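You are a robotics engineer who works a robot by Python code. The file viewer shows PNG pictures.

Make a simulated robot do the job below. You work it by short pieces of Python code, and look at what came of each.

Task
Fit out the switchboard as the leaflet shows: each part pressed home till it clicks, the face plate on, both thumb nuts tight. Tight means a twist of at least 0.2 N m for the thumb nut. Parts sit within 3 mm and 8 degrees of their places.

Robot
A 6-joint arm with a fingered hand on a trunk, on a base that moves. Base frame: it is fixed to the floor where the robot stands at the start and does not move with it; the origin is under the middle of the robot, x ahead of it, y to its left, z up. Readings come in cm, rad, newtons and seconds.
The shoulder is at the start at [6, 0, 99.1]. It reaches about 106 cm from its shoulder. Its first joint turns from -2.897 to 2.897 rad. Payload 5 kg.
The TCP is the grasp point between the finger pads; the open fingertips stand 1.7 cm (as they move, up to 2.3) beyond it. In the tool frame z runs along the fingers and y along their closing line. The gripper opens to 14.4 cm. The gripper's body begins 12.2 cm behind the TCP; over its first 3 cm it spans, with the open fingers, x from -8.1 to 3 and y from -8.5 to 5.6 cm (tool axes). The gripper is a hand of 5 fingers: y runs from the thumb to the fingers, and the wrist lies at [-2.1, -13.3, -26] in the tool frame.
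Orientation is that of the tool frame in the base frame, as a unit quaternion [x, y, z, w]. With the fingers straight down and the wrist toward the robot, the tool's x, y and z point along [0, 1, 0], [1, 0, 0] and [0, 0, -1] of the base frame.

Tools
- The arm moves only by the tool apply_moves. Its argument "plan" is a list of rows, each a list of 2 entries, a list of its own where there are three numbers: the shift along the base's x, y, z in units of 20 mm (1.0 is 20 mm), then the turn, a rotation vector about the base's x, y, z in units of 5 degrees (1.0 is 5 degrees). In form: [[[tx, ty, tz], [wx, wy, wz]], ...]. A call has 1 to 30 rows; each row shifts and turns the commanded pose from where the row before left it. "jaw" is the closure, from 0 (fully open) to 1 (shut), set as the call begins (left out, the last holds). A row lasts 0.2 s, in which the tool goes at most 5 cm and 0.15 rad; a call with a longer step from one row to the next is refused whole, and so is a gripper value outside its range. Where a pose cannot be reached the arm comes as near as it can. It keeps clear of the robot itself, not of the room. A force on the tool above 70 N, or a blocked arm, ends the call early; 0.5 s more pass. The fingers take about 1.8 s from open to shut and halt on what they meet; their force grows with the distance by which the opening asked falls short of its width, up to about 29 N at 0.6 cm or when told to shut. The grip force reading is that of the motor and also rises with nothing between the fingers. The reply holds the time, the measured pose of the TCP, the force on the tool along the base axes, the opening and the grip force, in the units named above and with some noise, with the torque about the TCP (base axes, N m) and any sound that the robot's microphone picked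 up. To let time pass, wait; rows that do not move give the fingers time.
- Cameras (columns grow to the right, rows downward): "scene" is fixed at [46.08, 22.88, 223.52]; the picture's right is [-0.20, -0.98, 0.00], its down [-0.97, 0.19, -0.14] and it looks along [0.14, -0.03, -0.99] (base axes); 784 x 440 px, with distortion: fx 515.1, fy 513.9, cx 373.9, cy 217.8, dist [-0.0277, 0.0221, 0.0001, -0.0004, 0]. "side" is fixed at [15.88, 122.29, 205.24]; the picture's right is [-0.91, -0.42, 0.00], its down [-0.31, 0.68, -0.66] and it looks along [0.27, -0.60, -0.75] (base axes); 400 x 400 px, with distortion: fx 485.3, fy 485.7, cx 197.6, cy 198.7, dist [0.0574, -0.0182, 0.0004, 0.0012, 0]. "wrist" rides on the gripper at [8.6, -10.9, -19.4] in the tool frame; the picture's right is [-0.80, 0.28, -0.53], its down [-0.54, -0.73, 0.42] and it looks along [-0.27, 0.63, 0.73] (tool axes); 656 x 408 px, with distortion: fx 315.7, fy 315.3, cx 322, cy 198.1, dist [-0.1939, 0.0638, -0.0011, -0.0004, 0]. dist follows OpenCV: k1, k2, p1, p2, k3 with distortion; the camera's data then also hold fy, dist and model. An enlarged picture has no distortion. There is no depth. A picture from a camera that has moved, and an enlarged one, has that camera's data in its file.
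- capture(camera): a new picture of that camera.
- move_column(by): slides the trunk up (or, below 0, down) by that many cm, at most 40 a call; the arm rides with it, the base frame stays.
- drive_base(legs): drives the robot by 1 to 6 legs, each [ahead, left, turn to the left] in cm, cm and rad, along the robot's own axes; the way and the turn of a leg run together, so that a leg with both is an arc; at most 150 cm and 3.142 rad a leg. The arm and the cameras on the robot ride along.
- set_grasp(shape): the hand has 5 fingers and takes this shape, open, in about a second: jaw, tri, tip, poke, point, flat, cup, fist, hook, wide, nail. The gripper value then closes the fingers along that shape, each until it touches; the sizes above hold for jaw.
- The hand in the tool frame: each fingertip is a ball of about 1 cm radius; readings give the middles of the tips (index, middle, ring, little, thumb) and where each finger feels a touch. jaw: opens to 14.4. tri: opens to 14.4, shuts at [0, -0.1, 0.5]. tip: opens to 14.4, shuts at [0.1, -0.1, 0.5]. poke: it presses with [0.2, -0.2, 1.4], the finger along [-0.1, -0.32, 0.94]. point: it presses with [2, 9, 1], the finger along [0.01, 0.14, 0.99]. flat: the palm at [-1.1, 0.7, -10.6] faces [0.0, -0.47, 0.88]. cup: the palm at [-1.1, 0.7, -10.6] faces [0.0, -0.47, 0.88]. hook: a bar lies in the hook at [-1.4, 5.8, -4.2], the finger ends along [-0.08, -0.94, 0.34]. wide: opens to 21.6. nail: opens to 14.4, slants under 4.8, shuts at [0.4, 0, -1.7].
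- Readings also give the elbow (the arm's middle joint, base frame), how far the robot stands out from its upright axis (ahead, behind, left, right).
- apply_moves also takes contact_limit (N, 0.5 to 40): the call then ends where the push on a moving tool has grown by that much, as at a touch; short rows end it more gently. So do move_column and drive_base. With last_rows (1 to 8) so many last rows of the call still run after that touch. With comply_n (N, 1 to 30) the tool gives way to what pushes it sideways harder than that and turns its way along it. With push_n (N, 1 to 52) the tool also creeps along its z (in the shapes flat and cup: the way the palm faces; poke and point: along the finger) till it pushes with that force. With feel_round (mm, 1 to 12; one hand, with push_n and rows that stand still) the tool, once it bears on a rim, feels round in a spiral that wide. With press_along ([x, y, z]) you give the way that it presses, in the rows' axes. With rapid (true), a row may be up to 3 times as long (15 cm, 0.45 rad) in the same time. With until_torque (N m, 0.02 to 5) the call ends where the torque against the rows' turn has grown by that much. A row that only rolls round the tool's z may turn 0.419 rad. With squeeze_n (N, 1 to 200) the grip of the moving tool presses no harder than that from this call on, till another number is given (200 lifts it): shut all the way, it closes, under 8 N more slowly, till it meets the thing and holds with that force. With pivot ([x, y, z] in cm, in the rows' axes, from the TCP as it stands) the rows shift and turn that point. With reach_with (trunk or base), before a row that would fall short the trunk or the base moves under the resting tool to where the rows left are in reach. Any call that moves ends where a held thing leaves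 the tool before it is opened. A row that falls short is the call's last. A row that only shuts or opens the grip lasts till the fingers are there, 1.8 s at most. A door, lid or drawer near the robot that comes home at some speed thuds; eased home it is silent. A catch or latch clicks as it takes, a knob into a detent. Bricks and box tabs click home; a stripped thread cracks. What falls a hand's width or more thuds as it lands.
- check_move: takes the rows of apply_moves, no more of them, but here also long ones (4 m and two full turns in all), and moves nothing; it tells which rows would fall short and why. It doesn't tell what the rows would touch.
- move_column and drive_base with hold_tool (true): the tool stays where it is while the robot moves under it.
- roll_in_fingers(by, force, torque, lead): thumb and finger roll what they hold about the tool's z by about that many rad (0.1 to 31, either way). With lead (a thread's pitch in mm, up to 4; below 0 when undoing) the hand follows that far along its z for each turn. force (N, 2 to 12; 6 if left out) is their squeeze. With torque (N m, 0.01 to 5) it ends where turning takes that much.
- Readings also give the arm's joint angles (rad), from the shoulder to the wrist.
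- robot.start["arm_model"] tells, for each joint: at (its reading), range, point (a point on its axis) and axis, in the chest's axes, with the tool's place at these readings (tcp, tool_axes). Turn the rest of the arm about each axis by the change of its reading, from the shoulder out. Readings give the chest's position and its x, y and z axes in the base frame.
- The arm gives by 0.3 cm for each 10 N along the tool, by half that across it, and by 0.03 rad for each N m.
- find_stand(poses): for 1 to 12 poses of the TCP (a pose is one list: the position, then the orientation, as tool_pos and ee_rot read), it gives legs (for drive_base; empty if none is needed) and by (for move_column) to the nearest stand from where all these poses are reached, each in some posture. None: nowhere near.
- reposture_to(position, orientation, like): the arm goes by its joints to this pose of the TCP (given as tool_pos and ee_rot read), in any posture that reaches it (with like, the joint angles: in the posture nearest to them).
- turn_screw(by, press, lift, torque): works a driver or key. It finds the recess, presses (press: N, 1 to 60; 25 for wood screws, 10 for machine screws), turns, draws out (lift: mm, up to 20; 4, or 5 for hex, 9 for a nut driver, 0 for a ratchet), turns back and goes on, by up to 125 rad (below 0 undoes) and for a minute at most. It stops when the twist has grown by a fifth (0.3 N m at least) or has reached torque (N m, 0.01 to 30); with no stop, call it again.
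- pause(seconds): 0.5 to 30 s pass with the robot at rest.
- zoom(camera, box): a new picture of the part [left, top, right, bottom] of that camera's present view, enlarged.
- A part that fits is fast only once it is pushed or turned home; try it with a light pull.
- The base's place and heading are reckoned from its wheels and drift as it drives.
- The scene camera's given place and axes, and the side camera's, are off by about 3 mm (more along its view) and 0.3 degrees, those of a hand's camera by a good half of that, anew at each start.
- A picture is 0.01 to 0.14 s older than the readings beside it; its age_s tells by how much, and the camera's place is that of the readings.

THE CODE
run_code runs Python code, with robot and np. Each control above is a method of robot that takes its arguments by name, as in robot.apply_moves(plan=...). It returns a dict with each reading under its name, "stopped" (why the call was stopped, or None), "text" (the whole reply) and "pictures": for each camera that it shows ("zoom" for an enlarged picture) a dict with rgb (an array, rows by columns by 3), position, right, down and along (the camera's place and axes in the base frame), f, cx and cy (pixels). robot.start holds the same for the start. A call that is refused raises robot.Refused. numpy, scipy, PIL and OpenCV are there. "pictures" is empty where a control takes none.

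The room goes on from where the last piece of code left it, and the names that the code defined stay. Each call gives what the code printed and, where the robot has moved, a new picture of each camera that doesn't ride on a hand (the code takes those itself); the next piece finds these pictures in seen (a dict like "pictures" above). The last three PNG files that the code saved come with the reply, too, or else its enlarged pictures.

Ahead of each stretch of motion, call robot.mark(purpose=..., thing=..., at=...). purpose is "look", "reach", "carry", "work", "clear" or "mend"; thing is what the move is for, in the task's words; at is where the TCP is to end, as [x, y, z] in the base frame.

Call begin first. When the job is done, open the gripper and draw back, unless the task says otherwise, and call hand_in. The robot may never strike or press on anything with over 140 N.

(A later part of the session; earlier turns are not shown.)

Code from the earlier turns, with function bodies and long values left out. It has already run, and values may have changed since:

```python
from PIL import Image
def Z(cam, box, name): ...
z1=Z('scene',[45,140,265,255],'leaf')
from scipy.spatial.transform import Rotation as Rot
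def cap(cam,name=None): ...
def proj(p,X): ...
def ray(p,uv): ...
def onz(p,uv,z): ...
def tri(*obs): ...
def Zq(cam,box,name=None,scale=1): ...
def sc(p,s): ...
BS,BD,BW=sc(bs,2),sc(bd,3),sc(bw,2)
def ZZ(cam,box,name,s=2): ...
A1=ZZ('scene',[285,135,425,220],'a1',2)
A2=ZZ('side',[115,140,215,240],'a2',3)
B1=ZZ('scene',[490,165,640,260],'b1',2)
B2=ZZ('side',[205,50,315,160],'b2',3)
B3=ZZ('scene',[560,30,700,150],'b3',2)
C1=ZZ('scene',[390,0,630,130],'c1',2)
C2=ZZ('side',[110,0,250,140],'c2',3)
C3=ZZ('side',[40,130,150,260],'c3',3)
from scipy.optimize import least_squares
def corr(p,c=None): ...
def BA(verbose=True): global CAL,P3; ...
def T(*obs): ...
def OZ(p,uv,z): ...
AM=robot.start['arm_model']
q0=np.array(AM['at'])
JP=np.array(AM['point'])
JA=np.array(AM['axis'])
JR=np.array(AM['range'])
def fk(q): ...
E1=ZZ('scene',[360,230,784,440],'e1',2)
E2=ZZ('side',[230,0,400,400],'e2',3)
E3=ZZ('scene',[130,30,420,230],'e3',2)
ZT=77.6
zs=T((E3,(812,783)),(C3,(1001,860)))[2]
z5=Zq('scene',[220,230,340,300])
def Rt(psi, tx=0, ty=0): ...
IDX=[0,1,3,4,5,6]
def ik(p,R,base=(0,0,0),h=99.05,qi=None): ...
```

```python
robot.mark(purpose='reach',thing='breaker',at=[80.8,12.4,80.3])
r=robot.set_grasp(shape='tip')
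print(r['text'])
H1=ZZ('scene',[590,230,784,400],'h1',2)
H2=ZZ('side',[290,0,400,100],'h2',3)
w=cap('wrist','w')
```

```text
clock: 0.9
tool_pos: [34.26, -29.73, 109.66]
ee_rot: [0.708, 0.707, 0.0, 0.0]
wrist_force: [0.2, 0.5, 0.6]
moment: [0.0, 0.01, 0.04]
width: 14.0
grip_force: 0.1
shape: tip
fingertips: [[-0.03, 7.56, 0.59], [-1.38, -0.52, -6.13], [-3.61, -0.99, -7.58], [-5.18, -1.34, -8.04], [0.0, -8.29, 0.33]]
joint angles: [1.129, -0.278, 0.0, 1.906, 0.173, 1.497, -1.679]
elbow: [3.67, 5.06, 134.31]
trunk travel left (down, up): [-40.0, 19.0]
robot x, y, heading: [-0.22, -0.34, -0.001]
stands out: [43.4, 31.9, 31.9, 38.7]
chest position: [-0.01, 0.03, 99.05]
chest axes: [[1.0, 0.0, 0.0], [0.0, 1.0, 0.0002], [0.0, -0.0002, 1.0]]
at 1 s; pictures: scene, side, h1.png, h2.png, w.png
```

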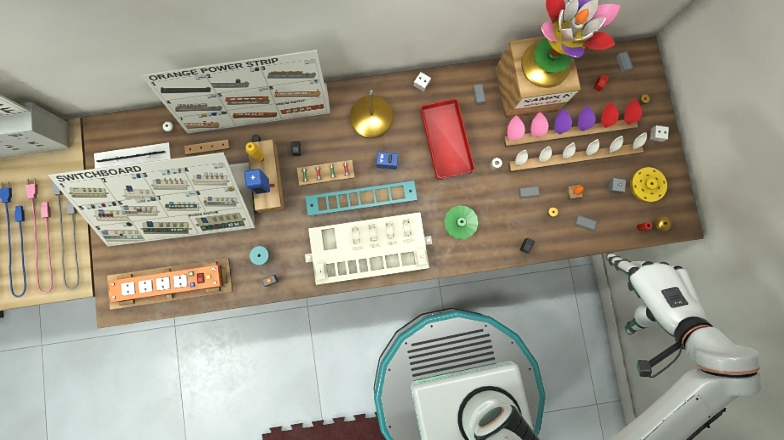

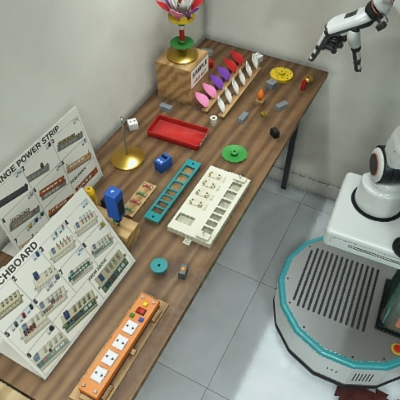

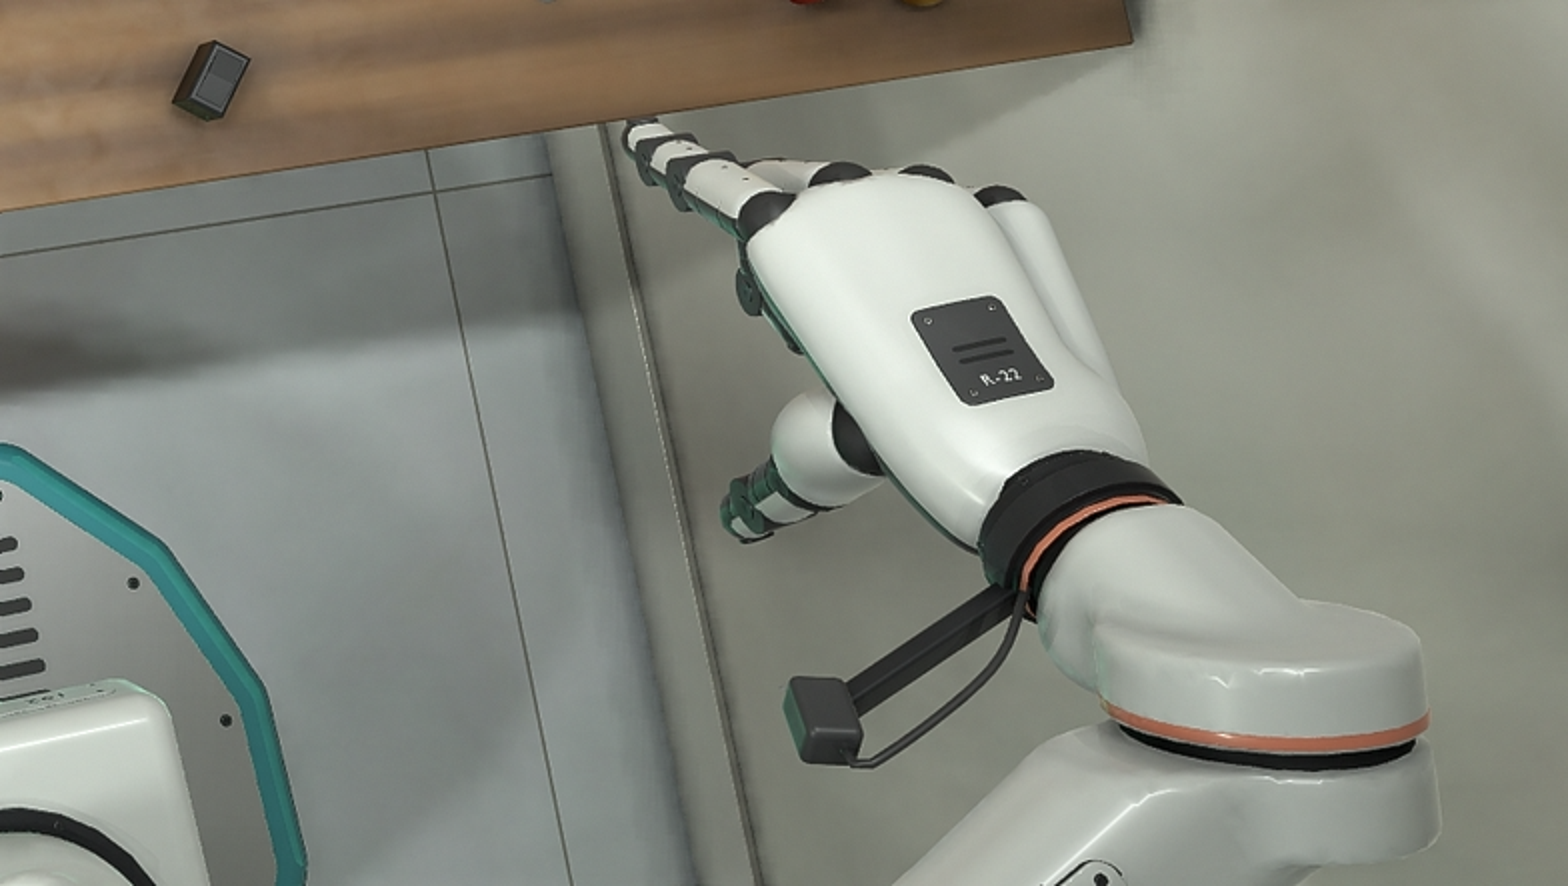

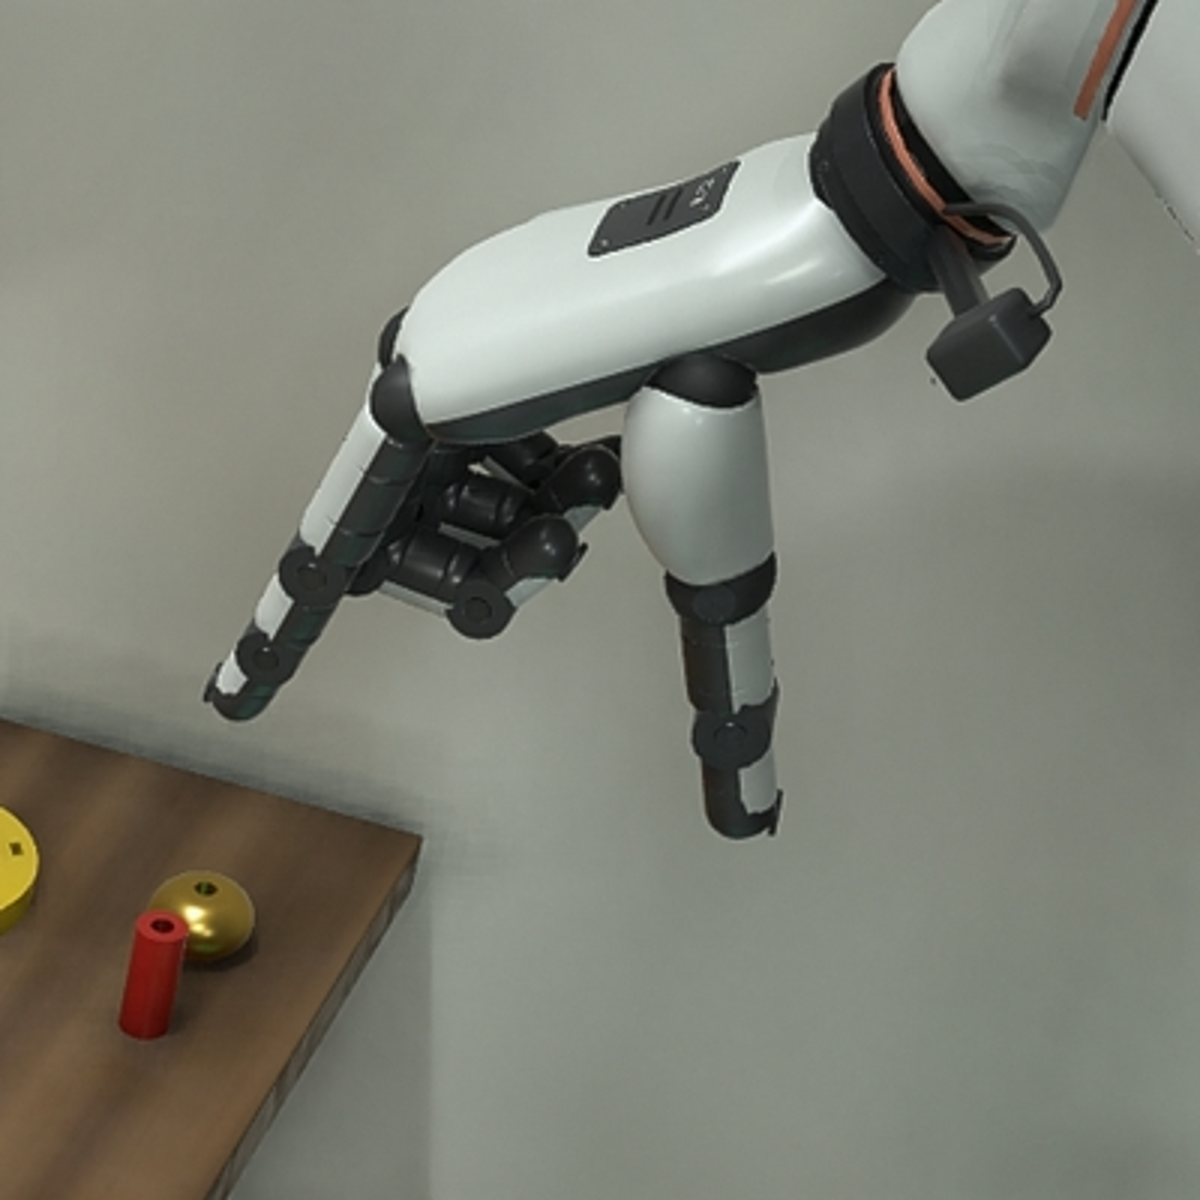

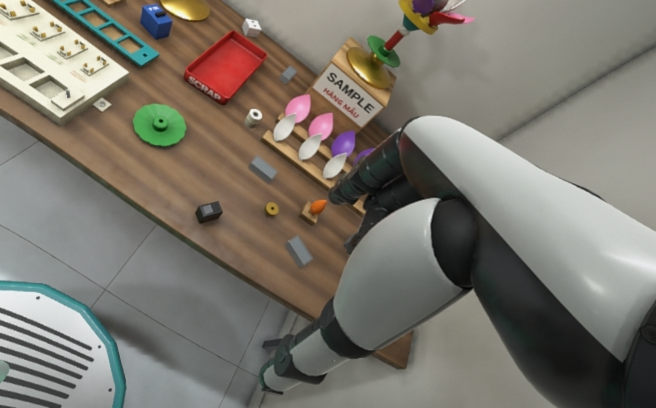

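```python
H1['cam']='scene';H2['cam']='side'
def pose(r): return np.array(r['tool_pos'],float), Rot.from_quat(r['ee_rot']).as_matrix()
tp,tR=pose(r)
def totool(X): return tR.T@(X-tp)
def onx(p,uv,x):
    o,d=ray(corr(p),uv); o=totool(o); d=tR.T@d; return o+d*(x-o[0])/d[0]
for n,uv,x in [('itip',(240,692),0),('iDIP',(264,656),1),('iPIP',(310,577),1.3),('iMCP',(402,400),1),('ttip',(738,805),0),('tIP',(733,735),1),('tMCP',(717,595),1),('tCMC',(700,385),.5),('mDIP',(480,610),-.4),('mPIP',(365,565),-1.4),('mtip',(548,545),-1.4)]:
    print(n,onx(H2,uv,x))
print('iMCP',totool(T((H1,(775,220)),(H2,(402,400)))),'cmc',totool(T((H1,(868,435)),(H2,(700,385)))),'cam',totool(T((H1,(820,720)),(H2,(988,345)))),'label',totool(T((H1,(983,350)),(H2,(665,208)))))
for uv in [(840,190),(925,190),(997,210)]:
    print([totool(OZ(H1,uv,tp[2]+h)) for h in (9,10)])
print(totool(OZ(H1,(1270,680),tp[2]+26)),totool(OZ(H1,(1430,680),tp[2]+26)),totool(OZ(H1,(1100,680),tp[2]+26)))
for n,X in [('i',r['fingertips'][0]),('t',r['fingertips'][4]),('m',r['fingertips'][1])]:
    Xw=tp+tR@np.array(X); print(n,proj(corr(H1),Xw),proj(corr(H2),Xw))
```

```text
itip [0.   8.06 0.97]
iDIP [ 1.    7.36 -1.1 ]
iPIP [ 1.3   6.39 -4.32]
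iMCP [  1.     4.81 -10.54]
ttip [ 0.   -7.82  0.71]
tIP [ 1.   -7.18 -2.22]
tMCP [ 1.   -5.62 -6.65]
tCMC [  0.5   -3.53 -12.77]
mDIP [-0.4   1.32 -3.52]
mPIP [-1.4   5.23 -3.52]
mtip [-1.4  -0.11 -5.59]
iMCP [  1.15   4.65 -10.67] cmc [  1.04  -3.63 -13.09] cam [  8.83 -11.48 -20.22] label [ -2.11  -1.04 -16.46]
[array([-2.53,  5.03, -9.  ]), array([ -2.01,   5.09, -10.  ])]
[array([-5.78,  4.38, -9.  ]), array([ -5.23,   4.44, -10.  ])]
[array([-8.32,  3.07, -9.  ]), array([ -7.74,   3.15, -10.  ])]
[ -2.86 -11.66 -26.  ] [ -7.86 -12.66 -26.  ] [  2.44 -10.6  -26.  ]
i [[649.73 152.7 ]] [[257.5  684.72]]
t [[749.75 524.11]] [[756.28 798.07]]
m [[811.52 335.58]] [[564.8  532.47]]
at 1 s; pictures: none, as the robot has not moved
```

```python
def hand(w=4):
    S=[]
    def seg(a,b,r,n,nm):
        for t in np.linspace(0,1,n): S.append((nm,*(np.array(a)*(1-t)+np.array(b)*t),r))
    it=(0,w/2+1,.55); idp=(.3,min(w/2+2.3,max(w/2+.5,0.65*w/2+2.6)),-1.4); ip=(.7,3.9+0.3*w/2,-4.6); im=(1.1,4.5,-10.6)
    S.append(('tip',*it,1.0)); S.append(('idx',*idp,1.05)); seg(idp,ip,1.15,3,'idx'); seg(ip,im,1.25,4,'idx')
    tt=(0,-w/2-1,.35); ti=(.4,-(2.7+.68*w/2),-2.3); tm=(.8,-(3.8+.33*w/2),-6.8); tc=(1,-3.7,-13)
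    S.append(('tip',*tt,1.0)); seg(ti,tm,1.3,3,'thumb'); seg(tm,tc,1.9,4,'thumb')
    for m,p,d,t in [((-1.8,4.6,-10.3),(-1.6,4.7,-4),(-1.5,1,-4),(-1.4,-.5,-6.1)),((-4.5,4,-10.3),(-4,4.2,-4.6),(-3.8,.7,-5.2),(-3.6,-1,-7.6)),((-6.9,2.8,-10.3),(-6.2,3,-5.4),(-5.6,0,-5.8),(-5.2,-1.3,-8))]:
        seg(m,p,1.25,3,'curl'); seg(p,d,1.1,3,'curl'); S.append(('curl',*t,1))
    for x in (1.2,-2.3,-6): seg((x,3,-11.8),(x*.7-.6,-5,-17),2.2,5,'palm')
    seg((-2.1,-7,-18.2),(-2.1,-11,-23),3.6,3,'flange'); S.append(('wrist',-2.1,-13.3,-26,6))
    S.append(('cam',8.8,-11.3,-20,2.2)); seg((1,-8.5,-19),(7,-10.8,-20),1.2,3,'cam')
    return [s[0] for s in S],np.array([s[1:] for s in S],float)
th=np.radians(-3.07)
def box(c,half,yaw=-3.07,pitch=0): return ('b',np.array(c,float),np.array(half,float),Rot.from_euler('ZY',[yaw,pitch],degrees=True).as_matrix())
def cyl(x,y,r,z0,z1): return ('c',np.array([x,y,(z0+z1)/2]),r,(z1-z0)/2)
OB={'table':box((77,10,ZT-2),(31.1,84,2)),
'backwall':box((107.2+10,0,130),(10,200,130),-3.03),'rightwall':box((72,-73.5-10,130),(200,10,130),-3.3),
'samplebox':box((94.55,-32.8,86),(8.1,8.1,8.4)),'lampfoot':cyl(94.55,-32.8,6.6,94,97),'lampleaf':cyl(94.55,-32.8,4.8,97,110),'lamp':cyl(94.55,-32.8,10.3,110,124),
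'petalsA':box((80.8,-40.8,81.5),(3.8,20.8,4)),'petalsB':box((72.8,-41.5,82),(2.2,20.5,4.6)),
'rod':cyl(95.1,14.1,.6,ZT,98),'rodfoot':cyl(95.1,14.1,6.5,ZT,80.5),
'tray':box((86,-6.3,78.7),(11,5.9,1.3),1),
'stand':box((82.7,46.8,81),(9.7,3.6,3.6)),'yellow':cyl(87.15,46.85,1.7,84,97.5),'blue':box((78.4,46.85,93.5),(2.4,2.4,7)),'bluetrig':cyl(78.2,44,1,87,90),
'leaf2':box((103.1,47.2,92.6),(.3,20.7,15.5),-3.2,10),
'leaf1':box((78.3,73.2,90.8),(.3,20.7,15.2),-3.2,30),
'yellowdisc':cyl(60,-59.5,5.2,ZT,80.6),'flame':cyl(61.5,-38.5,1.5,ZT,84.8),'flamebox':box((61.5,-38.5,78.6),(1.8,1.8,1.1)),'tube':cyl(47.9,-54.7,1,ZT,82.3),'wbead':cyl(72.8,-17.3,1.4,ZT,81.3),'green':cyl(59.5,-4,4.8,ZT,79.6),'teal':cyl(61.5,52.5,2.7,ZT,80.5),
'board':box((57.35,22.55,78.7),(7.9,15.85,1.15))}
def sd(o,P):
    if o[0]=='b':
        d=np.abs((P-o[1])@o[3])-o[2]
    else:
        d=np.c_[np.linalg.norm(P[:,:2]-o[1][:2],axis=1)-o[2],np.abs(P[:,2]-o[1][2])-o[3]]
    return np.linalg.norm(np.maximum(d,0),axis=1)+np.minimum(d.max(1),0)
def clear(p,R,w=4,q=None,base=(0,0,0),h=99.05,n=3,skip=()):
    N,S=hand(w); P=np.array(p)+S[:,:3]@R.T; rad=S[:,3]; N=list(N)
    if q is not None:
        _,_,J=fk(q); J=J@Rot.from_rotvec([0,0,base[2]]).as_matrix().T+[base[0],base[1],h]
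        fa=[J[4]*(1-t)+J[5]*t for t in np.linspace(-.3,1,9)]+[J[1]*(1-t)+J[3]*t for t in np.linspace(0,1,6)]
        P=np.r_[P,fa]; rad=np.r_[rad,np.ones(len(fa))*7.5]; N+=['arm']*len(fa)
    out=[]
    for k,o in OB.items():
        if k in skip: continue
        d=sd(o,P)-rad
        if k in('table','board'): d=np.where(np.array(N)=='tip',9,d)
        i=d.argmin(); out.append((round(float(d[i]),1),k,N[i]))
    return sorted(out)[:n]
from PIL import ImageDraw
def drawOB(p,name):
    q=corr(p); im=Image.fromarray(p['rgb']); d=ImageDraw.Draw(im)
    for k,o in OB.items():
        if 'wall' in k: continue
        if o[0]=='b':
            for zz in(-1,1):
                V=o[1]+(np.array([[1,1,zz],[1,-1,zz],[-1,-1,zz],[-1,1,zz],[1,1,zz]])*o[2])@o[3].T
                d.line([tuple(u) for u in proj(q,V)],fill=(0,255,0) if zz>0 else (255,0,255))
        else:
            a=np.linspace(0,2*np.pi,24)
            for zz in(-1,1):
                V=o[1]+np.c_[o[2]*np.cos(a),o[2]*np.sin(a),zz*o[3]+0*a]
                d.line([tuple(u) for u in proj(q,V)],fill=(0,255,0) if zz>0 else (255,0,255))
    im.save(name+'.png')
F=ZZ('scene',[130,0,720,320],'f',2);F['cam']='scene';drawOB(F,'f')
E2b=dict(E2);drawOB(E2,'f2')
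picks={'cov3':((95.4,-18.1,79.3),[3,-87,93],{3:6.6,-87:3.8,93:3.8}),'cov4':((96.8,-63,79.3),[2,-88,92],{2:6.6,-88:3.8,92:3.8}),
'red':((91.7,-54.1,80),[-40,50],{-40:5,50:3.6}),'sw1':((89.7,37.2,80),[-10,80],{-10:5,80:3.6}),
'sock1':((102.35,-2.5,80),[-44,46],{-44:5,46:5}),'sock2':((73.3,-66.8,80),[-19,71,-109],{-19:5,71:5,-109:5}),
'nut2':((84.5,-65.8,79.1),[-90,-60,-30,0],{k:3.8 for k in[-90,-60,-30,0]}),'knob':((95.3,48.3,79.2),[45,60,75,90,105],{k:3.8 for k in[45,60,75,90,105]}),
'reg':((60.8,-50.6,80),[-19,71],{-19:5,71:5}),'ind':((53.9,51,80),[-79,101,11],{-79:5,101:5,11:3.6})}
for k,(p,ps,ws) in picks.items():
    for psi in ps:
        print(k,psi,[(ty,clear(p,Rt(psi,0,ty),ws[psi],n=1)[0]) for ty in(-25,-12,0,12,25)])
```

```text
cov3 3 [(-25, (1.7, 'table', 'idx')), (-12, (0.8, 'samplebox', 'curl')), (0, (-1.2, 'samplebox', 'palm')), (12, (-3.9, 'samplebox', 'palm')), (25, (-6.5, 'samplebox', 'palm'))]
cov3 -87 [(-25, (-6.5, 'backwall', 'cam')), (-12, (-2.9, 'backwall', 'cam')), (0, (0.5, 'samplebox', 'curl')), (12, (0.4, 'samplebox', 'curl')), (25, (-1.0, 'petalsA', 'curl'))]
cov3 93 [(-25, (-3.2, 'lampleaf', 'wrist')), (-12, (-8.6, 'lampleaf', 'wrist')), (0, (-6.8, 'lampleaf', 'wrist')), (12, (-4.0, 'backwall', 'wrist')), (25, (-9.4, 'backwall', 'wrist'))]
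cov4 2 [(-25, (1.1, 'backwall', 'curl')), (-12, (1.0, 'backwall', 'curl')), (0, (1.0, 'backwall', 'curl')), (12, (-2.8, 'rightwall', 'wrist')), (25, (-8.2, 'rightwall', 'wrist'))]
cov4 -88 [(-25, (-10.5, 'backwall', 'cam')), (-12, (-6.9, 'backwall', 'cam')), (0, (-2.9, 'backwall', 'cam')), (12, (1.4, 'backwall', 'cam')), (25, (1.9, 'table', 'idx'))]
cov4 92 [(-25, (-8.2, 'rightwall', 'wrist')), (-12, (-7.7, 'rightwall', 'wrist')), (0, (-7.2, 'rightwall', 'wrist')), (12, (-7.6, 'backwall', 'wrist')), (25, (-13.0, 'backwall', 'wrist'))]
red -40 [(-25, (-2.6, 'lampfoot', 'cam')), (-12, (-1.6, 'lampleaf', 'cam')), (0, (1.9, 'lampfoot', 'cam')), (12, (2.0, 'petalsA', 'curl')), (25, (0.9, 'petalsA', 'curl'))]
red 50 [(-25, (0.4, 'petalsA', 'thumb')), (-12, (1.6, 'petalsA', 'thumb')), (0, (2.6, 'rightwall', 'wrist')), (12, (-0.6, 'rightwall', 'wrist')), (25, (-3.9, 'rightwall', 'wrist'))]
sw1 -10 [(-25, (-2.4, 'blue', 'flange')), (-12, (-1.6, 'leaf1', 'cam')), (0, (-2.7, 'blue', 'cam')), (12, (-1.0, 'blue', 'cam')), (25, (2.6, 'table', 'idx'))]
sw1 80 [(-25, (-0.4, 'stand', 'idx')), (-12, (-0.2, 'stand', 'idx')), (0, (-0.1, 'stand', 'idx')), (12, (-0.0, 'stand', 'idx')), (25, (-1.2, 'leaf2', 'palm'))]
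sock1 -44 [(-25, (-3.8, 'backwall', 'palm')), (-12, (-2.1, 'backwall', 'palm')), (0, (-0.7, 'backwall', 'idx')), (12, (0.1, 'backwall', 'idx')), (25, (0.6, 'backwall', 'idx'))]
sock1 46 [(-25, (-1.0, 'backwall', 'curl')), (-12, (-2.3, 'backwall', 'curl')), (0, (-4.0, 'backwall', 'palm')), (12, (-5.8, 'backwall', 'palm')), (25, (-7.3, 'backwall', 'palm'))]
sock2 -19 [(-25, (-1.9, 'petalsB', 'thumb')), (-12, (-0.5, 'petalsB', 'thumb')), (0, (-2.0, 'rightwall', 'palm')), (12, (-4.3, 'rightwall', 'palm')), (25, (-8.1, 'rightwall', 'wrist'))]
sock2 71 [(-25, (-9.6, 'rightwall', 'wrist')), (-12, (-11.1, 'rightwall', 'wrist')), (0, (-12.6, 'rightwall', 'wrist')), (12, (-14.1, 'rightwall', 'wrist')), (25, (-15.5, 'rightwall', 'wrist'))]
sock2 -109 [(-25, (-0.3, 'rightwall', 'idx')), (-12, (0.1, 'petalsA', 'thumb')), (0, (-0.1, 'petalsB', 'thumb')), (12, (-1.5, 'petalsB', 'thumb')), (25, (-2.0, 'petalsB', 'thumb'))]
nut2 -90 [(-25, (0.4, 'petalsA', 'tip')), (-12, (0.5, 'petalsA', 'tip')), (0, (-0.1, 'petalsA', 'thumb')), (12, (-1.3, 'petalsA', 'thumb')), (25, (-1.8, 'petalsA', 'thumb'))]
nut2 -60 [(-25, (-1.1, 'petalsA', 'thumb')), (-12, (-1.2, 'petalsA', 'thumb')), (0, (-1.5, 'petalsA', 'thumb')), (12, (-1.2, 'petalsA', 'thumb')), (25, (-2.0, 'rightwall', 'palm'))]
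nut2 -30 [(-25, (-2.5, 'petalsA', 'thumb')), (-12, (-1.8, 'petalsA', 'thumb')), (0, (-0.6, 'petalsA', 'thumb')), (12, (-2.6, 'rightwall', 'palm')), (25, (-4.5, 'rightwall', 'palm'))]
nut2 0 [(-25, (-1.3, 'petalsA', 'thumb')), (-12, (0.1, 'petalsA', 'thumb')), (0, (-0.5, 'rightwall', 'wrist')), (12, (-5.8, 'rightwall', 'wrist')), (25, (-11.2, 'rightwall', 'wrist'))]
knob 45 [(-25, (-4.2, 'yellow', 'flange')), (-12, (-2.4, 'stand', 'thumb')), (0, (-1.9, 'blue', 'cam')), (12, (-1.8, 'leaf2', 'palm')), (25, (-2.4, 'leaf2', 'palm'))]
knob 60 [(-25, (-3.5, 'yellow', 'flange')), (-12, (-2.7, 'blue', 'cam')), (0, (-1.7, 'leaf2', 'palm')), (12, (-2.2, 'leaf2', 'palm')), (25, (-2.4, 'leaf2', 'wrist'))]
knob 75 [(-25, (-3.2, 'yellow', 'palm')), (-12, (-0.9, 'stand', 'thumb')), (0, (-1.5, 'leaf2', 'curl')), (12, (-2.4, 'leaf2', 'palm')), (25, (-5.9, 'leaf2', 'wrist'))]
knob 90 [(-25, (-2.4, 'yellow', 'palm')), (-12, (-0.5, 'stand', 'thumb')), (0, (-1.1, 'leaf2', 'curl')), (12, (-4.6, 'leaf2', 'wrist')), (25, (-5.2, 'backwall', 'wrist'))]
knob 105 [(-25, (-2.0, 'yellow', 'palm')), (-12, (0.5, 'stand', 'thumb')), (0, (-2.4, 'leaf2', 'wrist')), (12, (-5.0, 'leaf2', 'wrist')), (25, (-8.0, 'backwall', 'wrist'))]
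reg -19 [(-25, (2.4, 'table', 'idx')), (-12, (2.5, 'yellowdisc', 'tip')), (0, (2.6, 'yellowdisc', 'tip')), (12, (1.8, 'yellowdisc', 'curl')), (25, (0.4, 'yellowdisc', 'curl'))]
reg 71 [(-25, (-0.7, 'yellowdisc', 'tip')), (-12, (-0.6, 'yellowdisc', 'tip')), (0, (-0.6, 'yellowdisc', 'tip')), (12, (-0.6, 'yellowdisc', 'tip')), (25, (-1.6, 'petalsB', 'curl'))]
ind -79 [(-25, (2.4, 'table', 'idx')), (-12, (2.6, 'table', 'idx')), (0, (2.7, 'table', 'idx')), (12, (2.7, 'table', 'idx')), (25, (2.6, 'table', 'idx'))]
ind 101 [(-25, (2.4, 'table', 'idx')), (-12, (2.6, 'table', 'idx')), (0, (2.7, 'table', 'idx')), (12, (2.3, 'teal', 'curl')), (25, (0.5, 'teal', 'curl'))]
ind 11 [(-25, (0.4, 'teal', 'idx')), (-12, (0.4, 'teal', 'idx')), (0, (0.4, 'teal', 'idx')), (12, (0.4, 'teal', 'idx')), (25, (0.4, 'teal', 'idx'))]
at 1 s; pictures: f.png, f2.png
```

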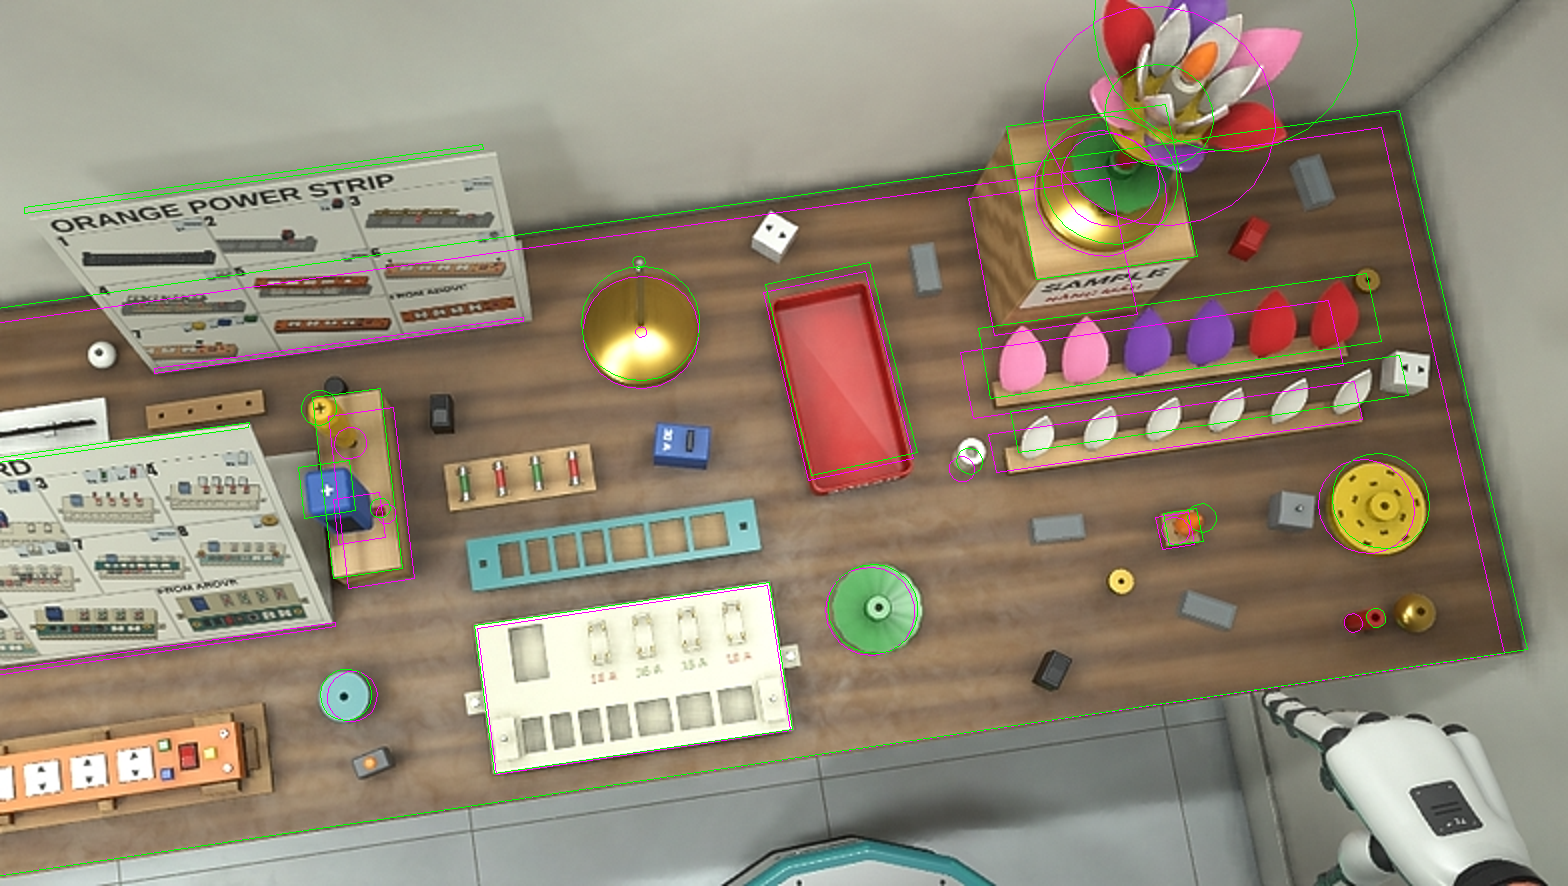

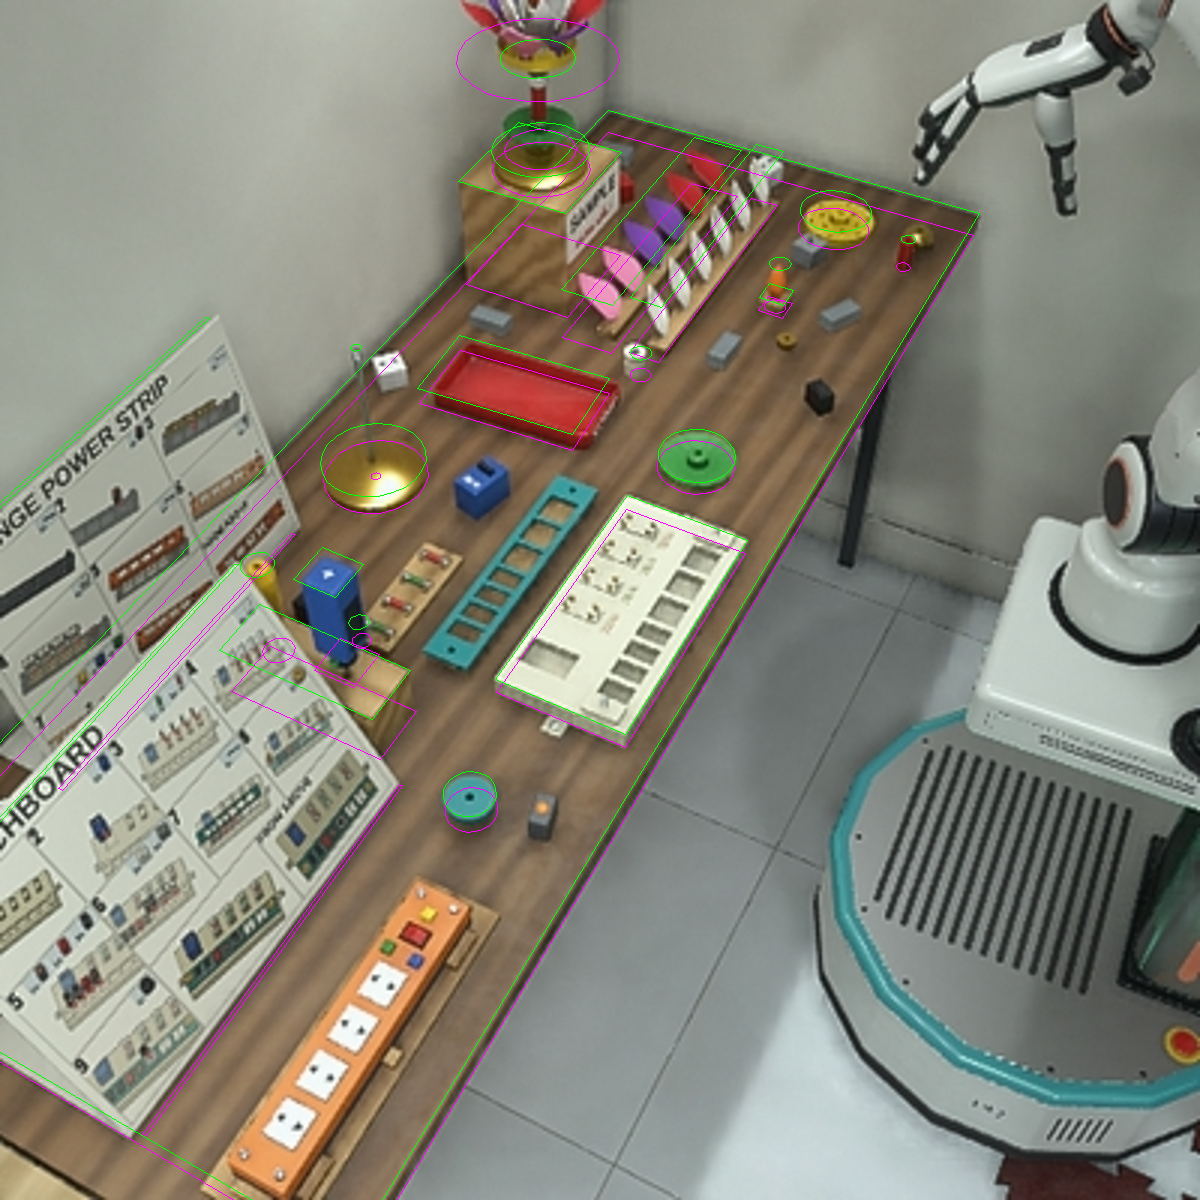

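```python
tests=[('brk',(80.8,12.4,81),(-16.6,0,0)),('brkP',(62,32.5,82),(87,0,0)),('fuseL',(80.5,35.5,79),(87,0,0)),('fuseP4',(60.5,11,81),(87,0,0)),('covP4',(60.5,11,82),(-3,0,0)),
('cov3',(95.4,-18.1,79.3),(3,0,-20)),('cov3P',(60.5,16,82),(-3,0,-20)),('cov4',(96.8,-63,79.3),(2,0,-15)),('cov4b',(96.8,-63,79.3),(-88,0,20)),('red',(91.7,-54.1,80),(-40,0,8)),
('sw1',(89.7,37.2,80),(-10,0,25)),('sw1b',(89.7,37.2,80),(80,0,0)),('sw1P',(53.4,33,82),(-3,0,25)),('sock1',(102.35,-2.5,80),(-44,0,25)),('sock2',(73.3,-66.8,80),(-109,0,-10)),('nut2',(84.5,-65.8,79),(-90,0,-10)),
('knob',(95.3,48.3,79.2),(95,0,-12)),('ind',(53.9,51,80),(101,0,0)),('sw2',(49.2,-21.3,80),(-39,0,0)),('cov2',(52.3,-39.2,79.3),(60,0,0)),('cov2b',(52.3,-39.2,79.3),(-30,0,0)),('cov1',(64.1,-25.6,79.3),(83.5,0,0)),('p7',(52.3,12.1,82),(-3,0,0)),('p7up',(52.3,12.1,90),(-3,0,0)),('nutR',(52,8.7,83),(-3,0,0)),('reg',(60.8,-50.6,80),(-19,0,0))]
for b in [(21,-8,0),(21,-18,0)]:
    print(b)
    for n,p,a in tests:
        q,e=ik(p,Rt(*a),b)
        print('  ',n,q[IDX],round(e,1),clear(p,Rt(*a),4,q,b,n=1))
```

```text
(21, -8, 0)
   brk [-0.5   0.27  2.04 -1.13  0.64  1.4 ] 0.0 [(3.5, 'rodfoot', 'idx')]
   brkP [-0.64  0.24  2.06  0.76  0.71 -1.79] 0.0 [(2.4, 'board', 'idx')]
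   fuseL [-0.5   0.7   1.43  0.54  0.94 -1.77] 0.0 [(1.7, 'table', 'idx')]
   fuseP4 [-0.16  0.02  2.37  0.66  0.98 -2.29] 0.0 [(1.4, 'board', 'idx')]
   covP4 [-0.72 -0.21  2.56 -1.09  0.64  1.36] 1.1 [(2.4, 'board', 'idx')]
   cov3 [ 0.07  0.52  1.75 -0.94  0.3   0.45] 0.0 [(1.7, 'samplebox', 'curl')]
   cov3P [-0.99  0.07  2.31 -1.25  1.11  1.28] 0.0 [(2.2, 'board', 'idx')]
   cov4 [ 0.73  1.23  0.48  0.12  0.96 -1.28] 0.0 [(1.1, 'backwall', 'curl')]
   cov4b [ 0.62  1.03  0.91  2.77 -0.72 -1.56] 0.0 [(2.0, 'table', 'idx')]
   red [ 0.69  0.79  1.27  0.12  0.51 -0.27] 0.0 [(2.4, 'petalsA', 'curl')]
   sw1 [-0.63  0.64  1.61  2.3  -0.3  -1.29] 0.0 [(2.6, 'table', 'idx')]
   sw1b [-0.47  0.92  1.03  0.39  1.04 -1.56] 0.0 [(-0.2, 'stand', 'idx')]
   sw1P [-1.16 -0.03  2.5  -1.63  0.54  2.56] 0.0 [(2.4, 'board', 'idx')]
   sock1 [-0.1   0.6   1.67  2.17 -0.32 -1.11] 0.0 [(0.8, 'backwall', 'idx')]
   sock2 [ 0.73  0.95  0.98  2.83 -1.41 -1.35] 0.0 [(0.2, 'petalsA', 'thumb')]
   nut2 [ 0.64  1.14  0.66  2.85 -1.35 -1.66] 0.0 [(0.4, 'petalsA', 'tip')]
   knob [-0.58  1.39  0.21  0.19  1.24 -1.64] 1.2 [(-0.2, 'stand', 'thumb')]
   ind [-0.97  0.52  1.7   0.66  0.71 -1.61] 0.0 [(2.7, 'table', 'idx')]
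   sw2 [ 0.56 -0.31  2.56 -0.31  0.72  0.01] 9.0 [(2.7, 'table', 'idx')]
   cov2 [ 1.13  0.36  1.98  0.11  1.5  -2.91] 0.0 [(-0.1, 'flame', 'curl')]
   cov2b [ 1.12 -0.1   2.56  1.12  0.43 -1.81] 0.1 [(2.0, 'table', 'idx')]
   cov1 [ 0.69  0.37  1.96  0.13  1.49 -2.88] 0.0 [(-0.4, 'petalsB', 'curl')]
   p7 [-1.   -0.25  2.56 -1.04  0.95  1.36] 3.5 [(2.4, 'board', 'idx')]
   p7up [-1.   -0.53  2.56 -0.99  1.1   1.13] 1.3 [(9.0, 'board', 'tip')]
   nutR [-0.9  -0.32  2.56 -0.96  1.    1.16] 4.9 [(3.4, 'board', 'idx')]
   reg [ 1.1   0.27  2.08  0.86  0.6  -1.75] 0.0 [(2.5, 'yellowdisc', 'tip')]
(21, -18, 0)
   brk [-0.67  0.4   1.86 -1.1   0.8   1.41] 0.0 [(3.5, 'rodfoot', 'idx')]
   brkP [-0.79  0.39  1.84  0.68  0.65 -1.55] 0.0 [(2.4, 'board', 'idx')]
   fuseL [-0.63  0.86  1.16  0.45  0.95 -1.55] 0.0 [(1.7, 'table', 'idx')]
   fuseP4 [-0.42  0.09  2.29  0.77  0.81 -2.07] 0.0 [(1.4, 'board', 'idx')]
   covP4 [-0.94 -0.04  2.4  -1.19  0.75  1.59] 0.0 [(2.4, 'board', 'idx')]
   cov3 [-0.11  0.52  1.74 -1.1   0.44  0.68] 0.0 [(1.7, 'samplebox', 'curl')]
   cov3P [-1.11  0.28  2.03 -1.21  1.23  1.24] 0.0 [(2.2, 'board', 'idx')]
   cov4 [ 0.63  0.91  1.07  0.26  0.62 -1.2 ] 0.0 [(1.1, 'backwall', 'curl')]
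   cov4b [ 0.5   0.84  1.24  2.54 -0.66 -1.26] 0.0 [(2.0, 'table', 'idx')]
   red [ 0.56  0.63  1.54 -0.    0.36  0.02] 0.0 [(2.4, 'petalsA', 'curl')]
   sw1 [-0.76  0.8   1.32  2.49 -0.48 -1.31] 0.0 [(2.6, 'table', 'idx')]
   sw1b [-0.59  1.16  0.59  0.23  1.16 -1.34] 0.0 [(-0.2, 'stand', 'idx')]
   sw1P [-1.26  0.2   2.23 -1.5   0.62  2.45] 0.0 [(2.4, 'board', 'idx')]
   sock1 [-0.27  0.64  1.6   2.21 -0.47 -0.95] 0.0 [(0.8, 'backwall', 'idx')]
   sock2 [ 0.61  0.74  1.33 -1.13  1.36  1.2 ] 0.0 [(0.2, 'petalsA', 'thumb')]
   nut2 [ 0.52  0.9   1.09  2.75 -1.25 -1.46] 0.0 [(0.4, 'petalsA', 'tip')]
   knob [-0.68  1.41  0.21  0.26  0.99 -1.5 ] 4.7 [(-0.2, 'stand', 'thumb')]
   ind [-1.06  0.74  1.34  0.49  0.77 -1.37] 0.0 [(2.7, 'table', 'idx')]
   sw2 [-0.24 -0.27  2.56 -0.9   1.13  1.02] 9.9 [(2.7, 'table', 'idx')]
   cov2 [ 1.03  0.16  2.26  0.23  1.36 -2.84] 0.0 [(-0.1, 'flame', 'curl')]
   cov2b [ 0.91 -0.19  2.56  0.48  0.5  -1.05] 4.7 [(2.0, 'table', 'idx')]
   cov1 [ 0.51  0.24  2.15  0.28  1.34 -2.75] 0.0 [(-0.4, 'petalsB', 'curl')]
   p7 [-1.18 -0.12  2.49 -1.18  0.91  1.69] 0.0 [(2.4, 'board', 'idx')]
   p7up [-1.18 -0.28  2.4  -1.08  1.1   1.38] 0.0 [(9.0, 'board', 'tip')]
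   nutR [-1.14 -0.23  2.56 -1.15  0.92  1.6 ] 0.3 [(3.4, 'board', 'idx')]
   reg [ 0.98  0.07  2.34  1.01  0.48 -1.75] 0.0 [(2.5, 'yellowdisc', 'tip')]
at 1 s; pictures: none, as the robot has not moved
```

```python
Wt=np.array([-2.1,-13.3,-26])
def dist_q4(q4):
    q=q0.copy();q[3]=q4; J=fk(q)[2]; return np.linalg.norm(J[5]-J[1])
print([(a,round(dist_q4(a),1)) for a in (.2,.5,.7,2.3,2.4,2.5,2.56)])
W={n:np.array(p)+Rt(*a)@Wt for n,p,a in tests if n not in('knob','cov4','sw1b','cov2b')}
res=[]
for bx in range(8,23,1):
  for by in range(-30,1,2):
    for h in (82,86,90,94,99):
        d={n:np.linalg.norm(v-[bx+6,by,h]) for n,v in W.items()}
        far=max(d.values()); near=min(v for n,v in d.items() if n!='sw2')
        res.append((min(75-far,near-30),bx,by,h,round(far,1),round(near,1),round(d['sw2'],1),max(d,key=d.get)))
for x in sorted(res,reverse=True)[:15]: print(x)
```

```text
[(0.2, np.float64(76.8)), (0.5, np.float64(76.0)), (0.7, np.float64(74.5)), (2.3, np.float64(38.7)), (2.4, np.float64(35.4)), (2.5, np.float64(32.0)), (2.56, np.float64(29.9))]
(np.float64(4.9108715476864475), 22, -20, 90, np.float64(70.0), np.float64(34.9), np.float64(19.4), 'fuseL')
(np.float64(4.488528290211377), 22, -22, 94, np.float64(70.5), np.float64(34.6), np.float64(17.0), 'fuseL')
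(np.float64(4.202849890891713), 21, -20, 90, np.float64(70.8), np.float64(35.2), np.float64(19.9), 'fuseL')
(np.float64(4.1140480230688325), 22, -18, 86, np.float64(70.9), np.float64(35.8), np.float64(22.4), 'nut2')
(np.float64(4.011026518467645), 22, -20, 86, np.float64(71.0), np.float64(37.2), np.float64(22.8), 'fuseL')
(np.float64(3.75487635858633), 22, -22, 90, np.float64(71.2), np.float64(36.4), np.float64(20.1), 'fuseL')
(np.float64(3.7211830184434973), 21, -22, 94, np.float64(71.3), np.float64(34.9), np.float64(17.6), 'fuseL')
(np.float64(3.701480839841217), 21, -18, 90, np.float64(70.8), np.float64(33.7), np.float64(19.5), 'nut2')
(np.float64(3.6036045527511646), 20, -20, 94, np.float64(70.8), np.float64(33.6), np.float64(17.5), 'fuseL')
(np.float64(3.4275040007157145), 20, -22, 99, np.float64(71.5), np.float64(33.4), np.float64(15.4), 'fuseL')
(np.float64(3.424595207700591), 20, -20, 90, np.float64(71.6), np.float64(35.6), np.float64(20.5), 'fuseL')
(np.float64(3.384024749944885), 20, -18, 90, np.float64(71.6), np.float64(34.1), np.float64(20.0), 'nut2')
(np.float64(3.3702437425751626), 22, -18, 90, np.float64(69.9), np.float64(33.4), np.float64(18.9), 'nut2')
(np.float64(3.3631332427818705), 19, -20, 94, np.float64(71.6), np.float64(34.0), np.float64(18.2), 'fuseL')
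(np.float64(3.2803255699538028), 21, -18, 86, np.float64(71.7), np.float64(36.1), np.float64(22.9), 'nut2')
at 1 s; pictures: none, as the robot has not moved
```

```python
robot.mark(purpose='reach',thing='breaker',at=[80.8,12.4,80.3])
r=robot.drive_base(legs=[[19.2,-19.7,0]])
print(r['text'])
if not r['stopped']:
    r=robot.move_column(by=-9)
    print(r['text'])
w=cap('wrist','w')
```

```text
clock: 2.9
tool_pos: [53.55, -49.84, 109.66]
ee_rot: [0.706, 0.708, 0.0, 0.0]
wrist_force: [-0.4, 0.6, -0.1]
moment: [-0.02, 0.02, 0.01]
width: 14.0
grip_force: 0.0
shape: tip
fingertips: [[-0.03, 7.56, 0.59], [-1.34, -0.54, -6.74], [-3.66, -0.98, -7.79], [-5.12, -1.15, -8.61], [0.0, -8.29, 0.33]]
joint angles: [1.129, -0.276, 0.0, 1.906, 0.171, 1.499, -1.681]
elbow: [22.47, -14.8, 133.99]
trunk travel left (down, up): [-40.0, 19.0]
robot x, y, heading: [19.13, -20.17, 0.003]
stands out: [43.3, 31.9, 31.9, 38.7]
chest position: [18.94, -20.23, 99.11]
chest axes: [[1.0, 0.0031, 0.0002], [-0.0031, 1.0, 0.0], [-0.0002, 0.0, 1.0]]
clock: 4.6
tool_pos: [53.61, -49.94, 100.82]
ee_rot: [0.706, 0.708, 0.0, 0.0]
wrist_force: [0.4, -0.3, 0.5]
moment: [-0.02, -0.04, 0.03]
width: 14.0
grip_force: 0.1
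shape: tip
fingertips: [[-0.03, 7.56, 0.59], [-1.34, -0.54, -6.74], [-3.66, -0.98, -7.79], [-5.12, -1.15, -8.61], [0.0, -8.29, 0.33]]
joint angles: [1.129, -0.274, 0.0, 1.904, 0.173, 1.499, -1.681]
elbow: [22.52, -14.57, 125.24]
trunk travel left (down, up): [-31.0, 28.0]
robot x, y, heading: [19.13, -20.18, 0.003]
stands out: [43.4, 31.9, 31.9, 38.7]
chest position: [19.04, -20.16, 90.04]
chest axes: [[1.0, 0.0031, 0.0], [-0.0031, 1.0, 0.0002], [0.0, -0.0002, 1.0]]
at 5 s; pictures: scene, side, w.png
```

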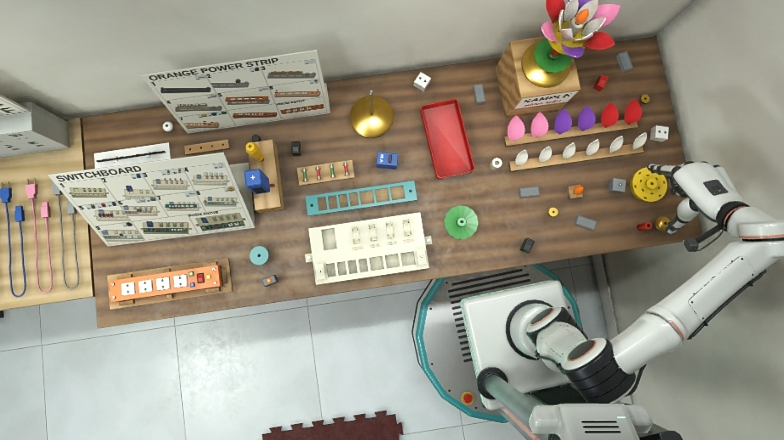

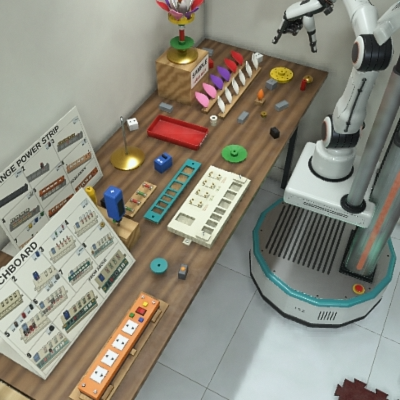

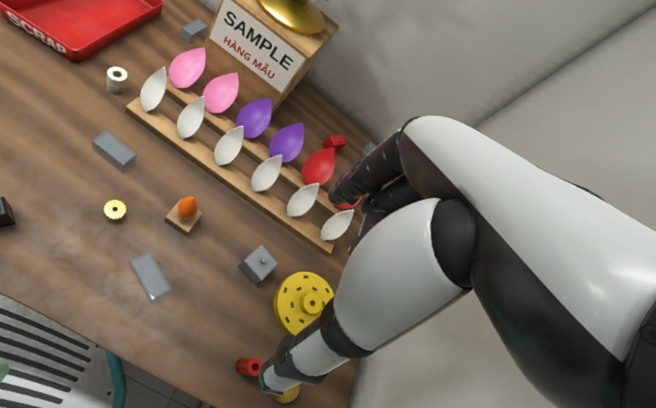

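```python
def ZZ(cam,box,name=None,s=2):
    p=sc(Zq(cam,box),s); p['cam']=cam
    if cam=='wrist': p['stand']=STAND
    if name: Image.fromarray(p['rgb']).save(name+'.png')
    return p
STAND=1
W1=ZZ('wrist',[70,120,340,310],'w1',2)
W2=ZZ('wrist',[90,0,360,165],'w2',2)
```

```text
at 5 s; pictures: w1.png, w2.png
```

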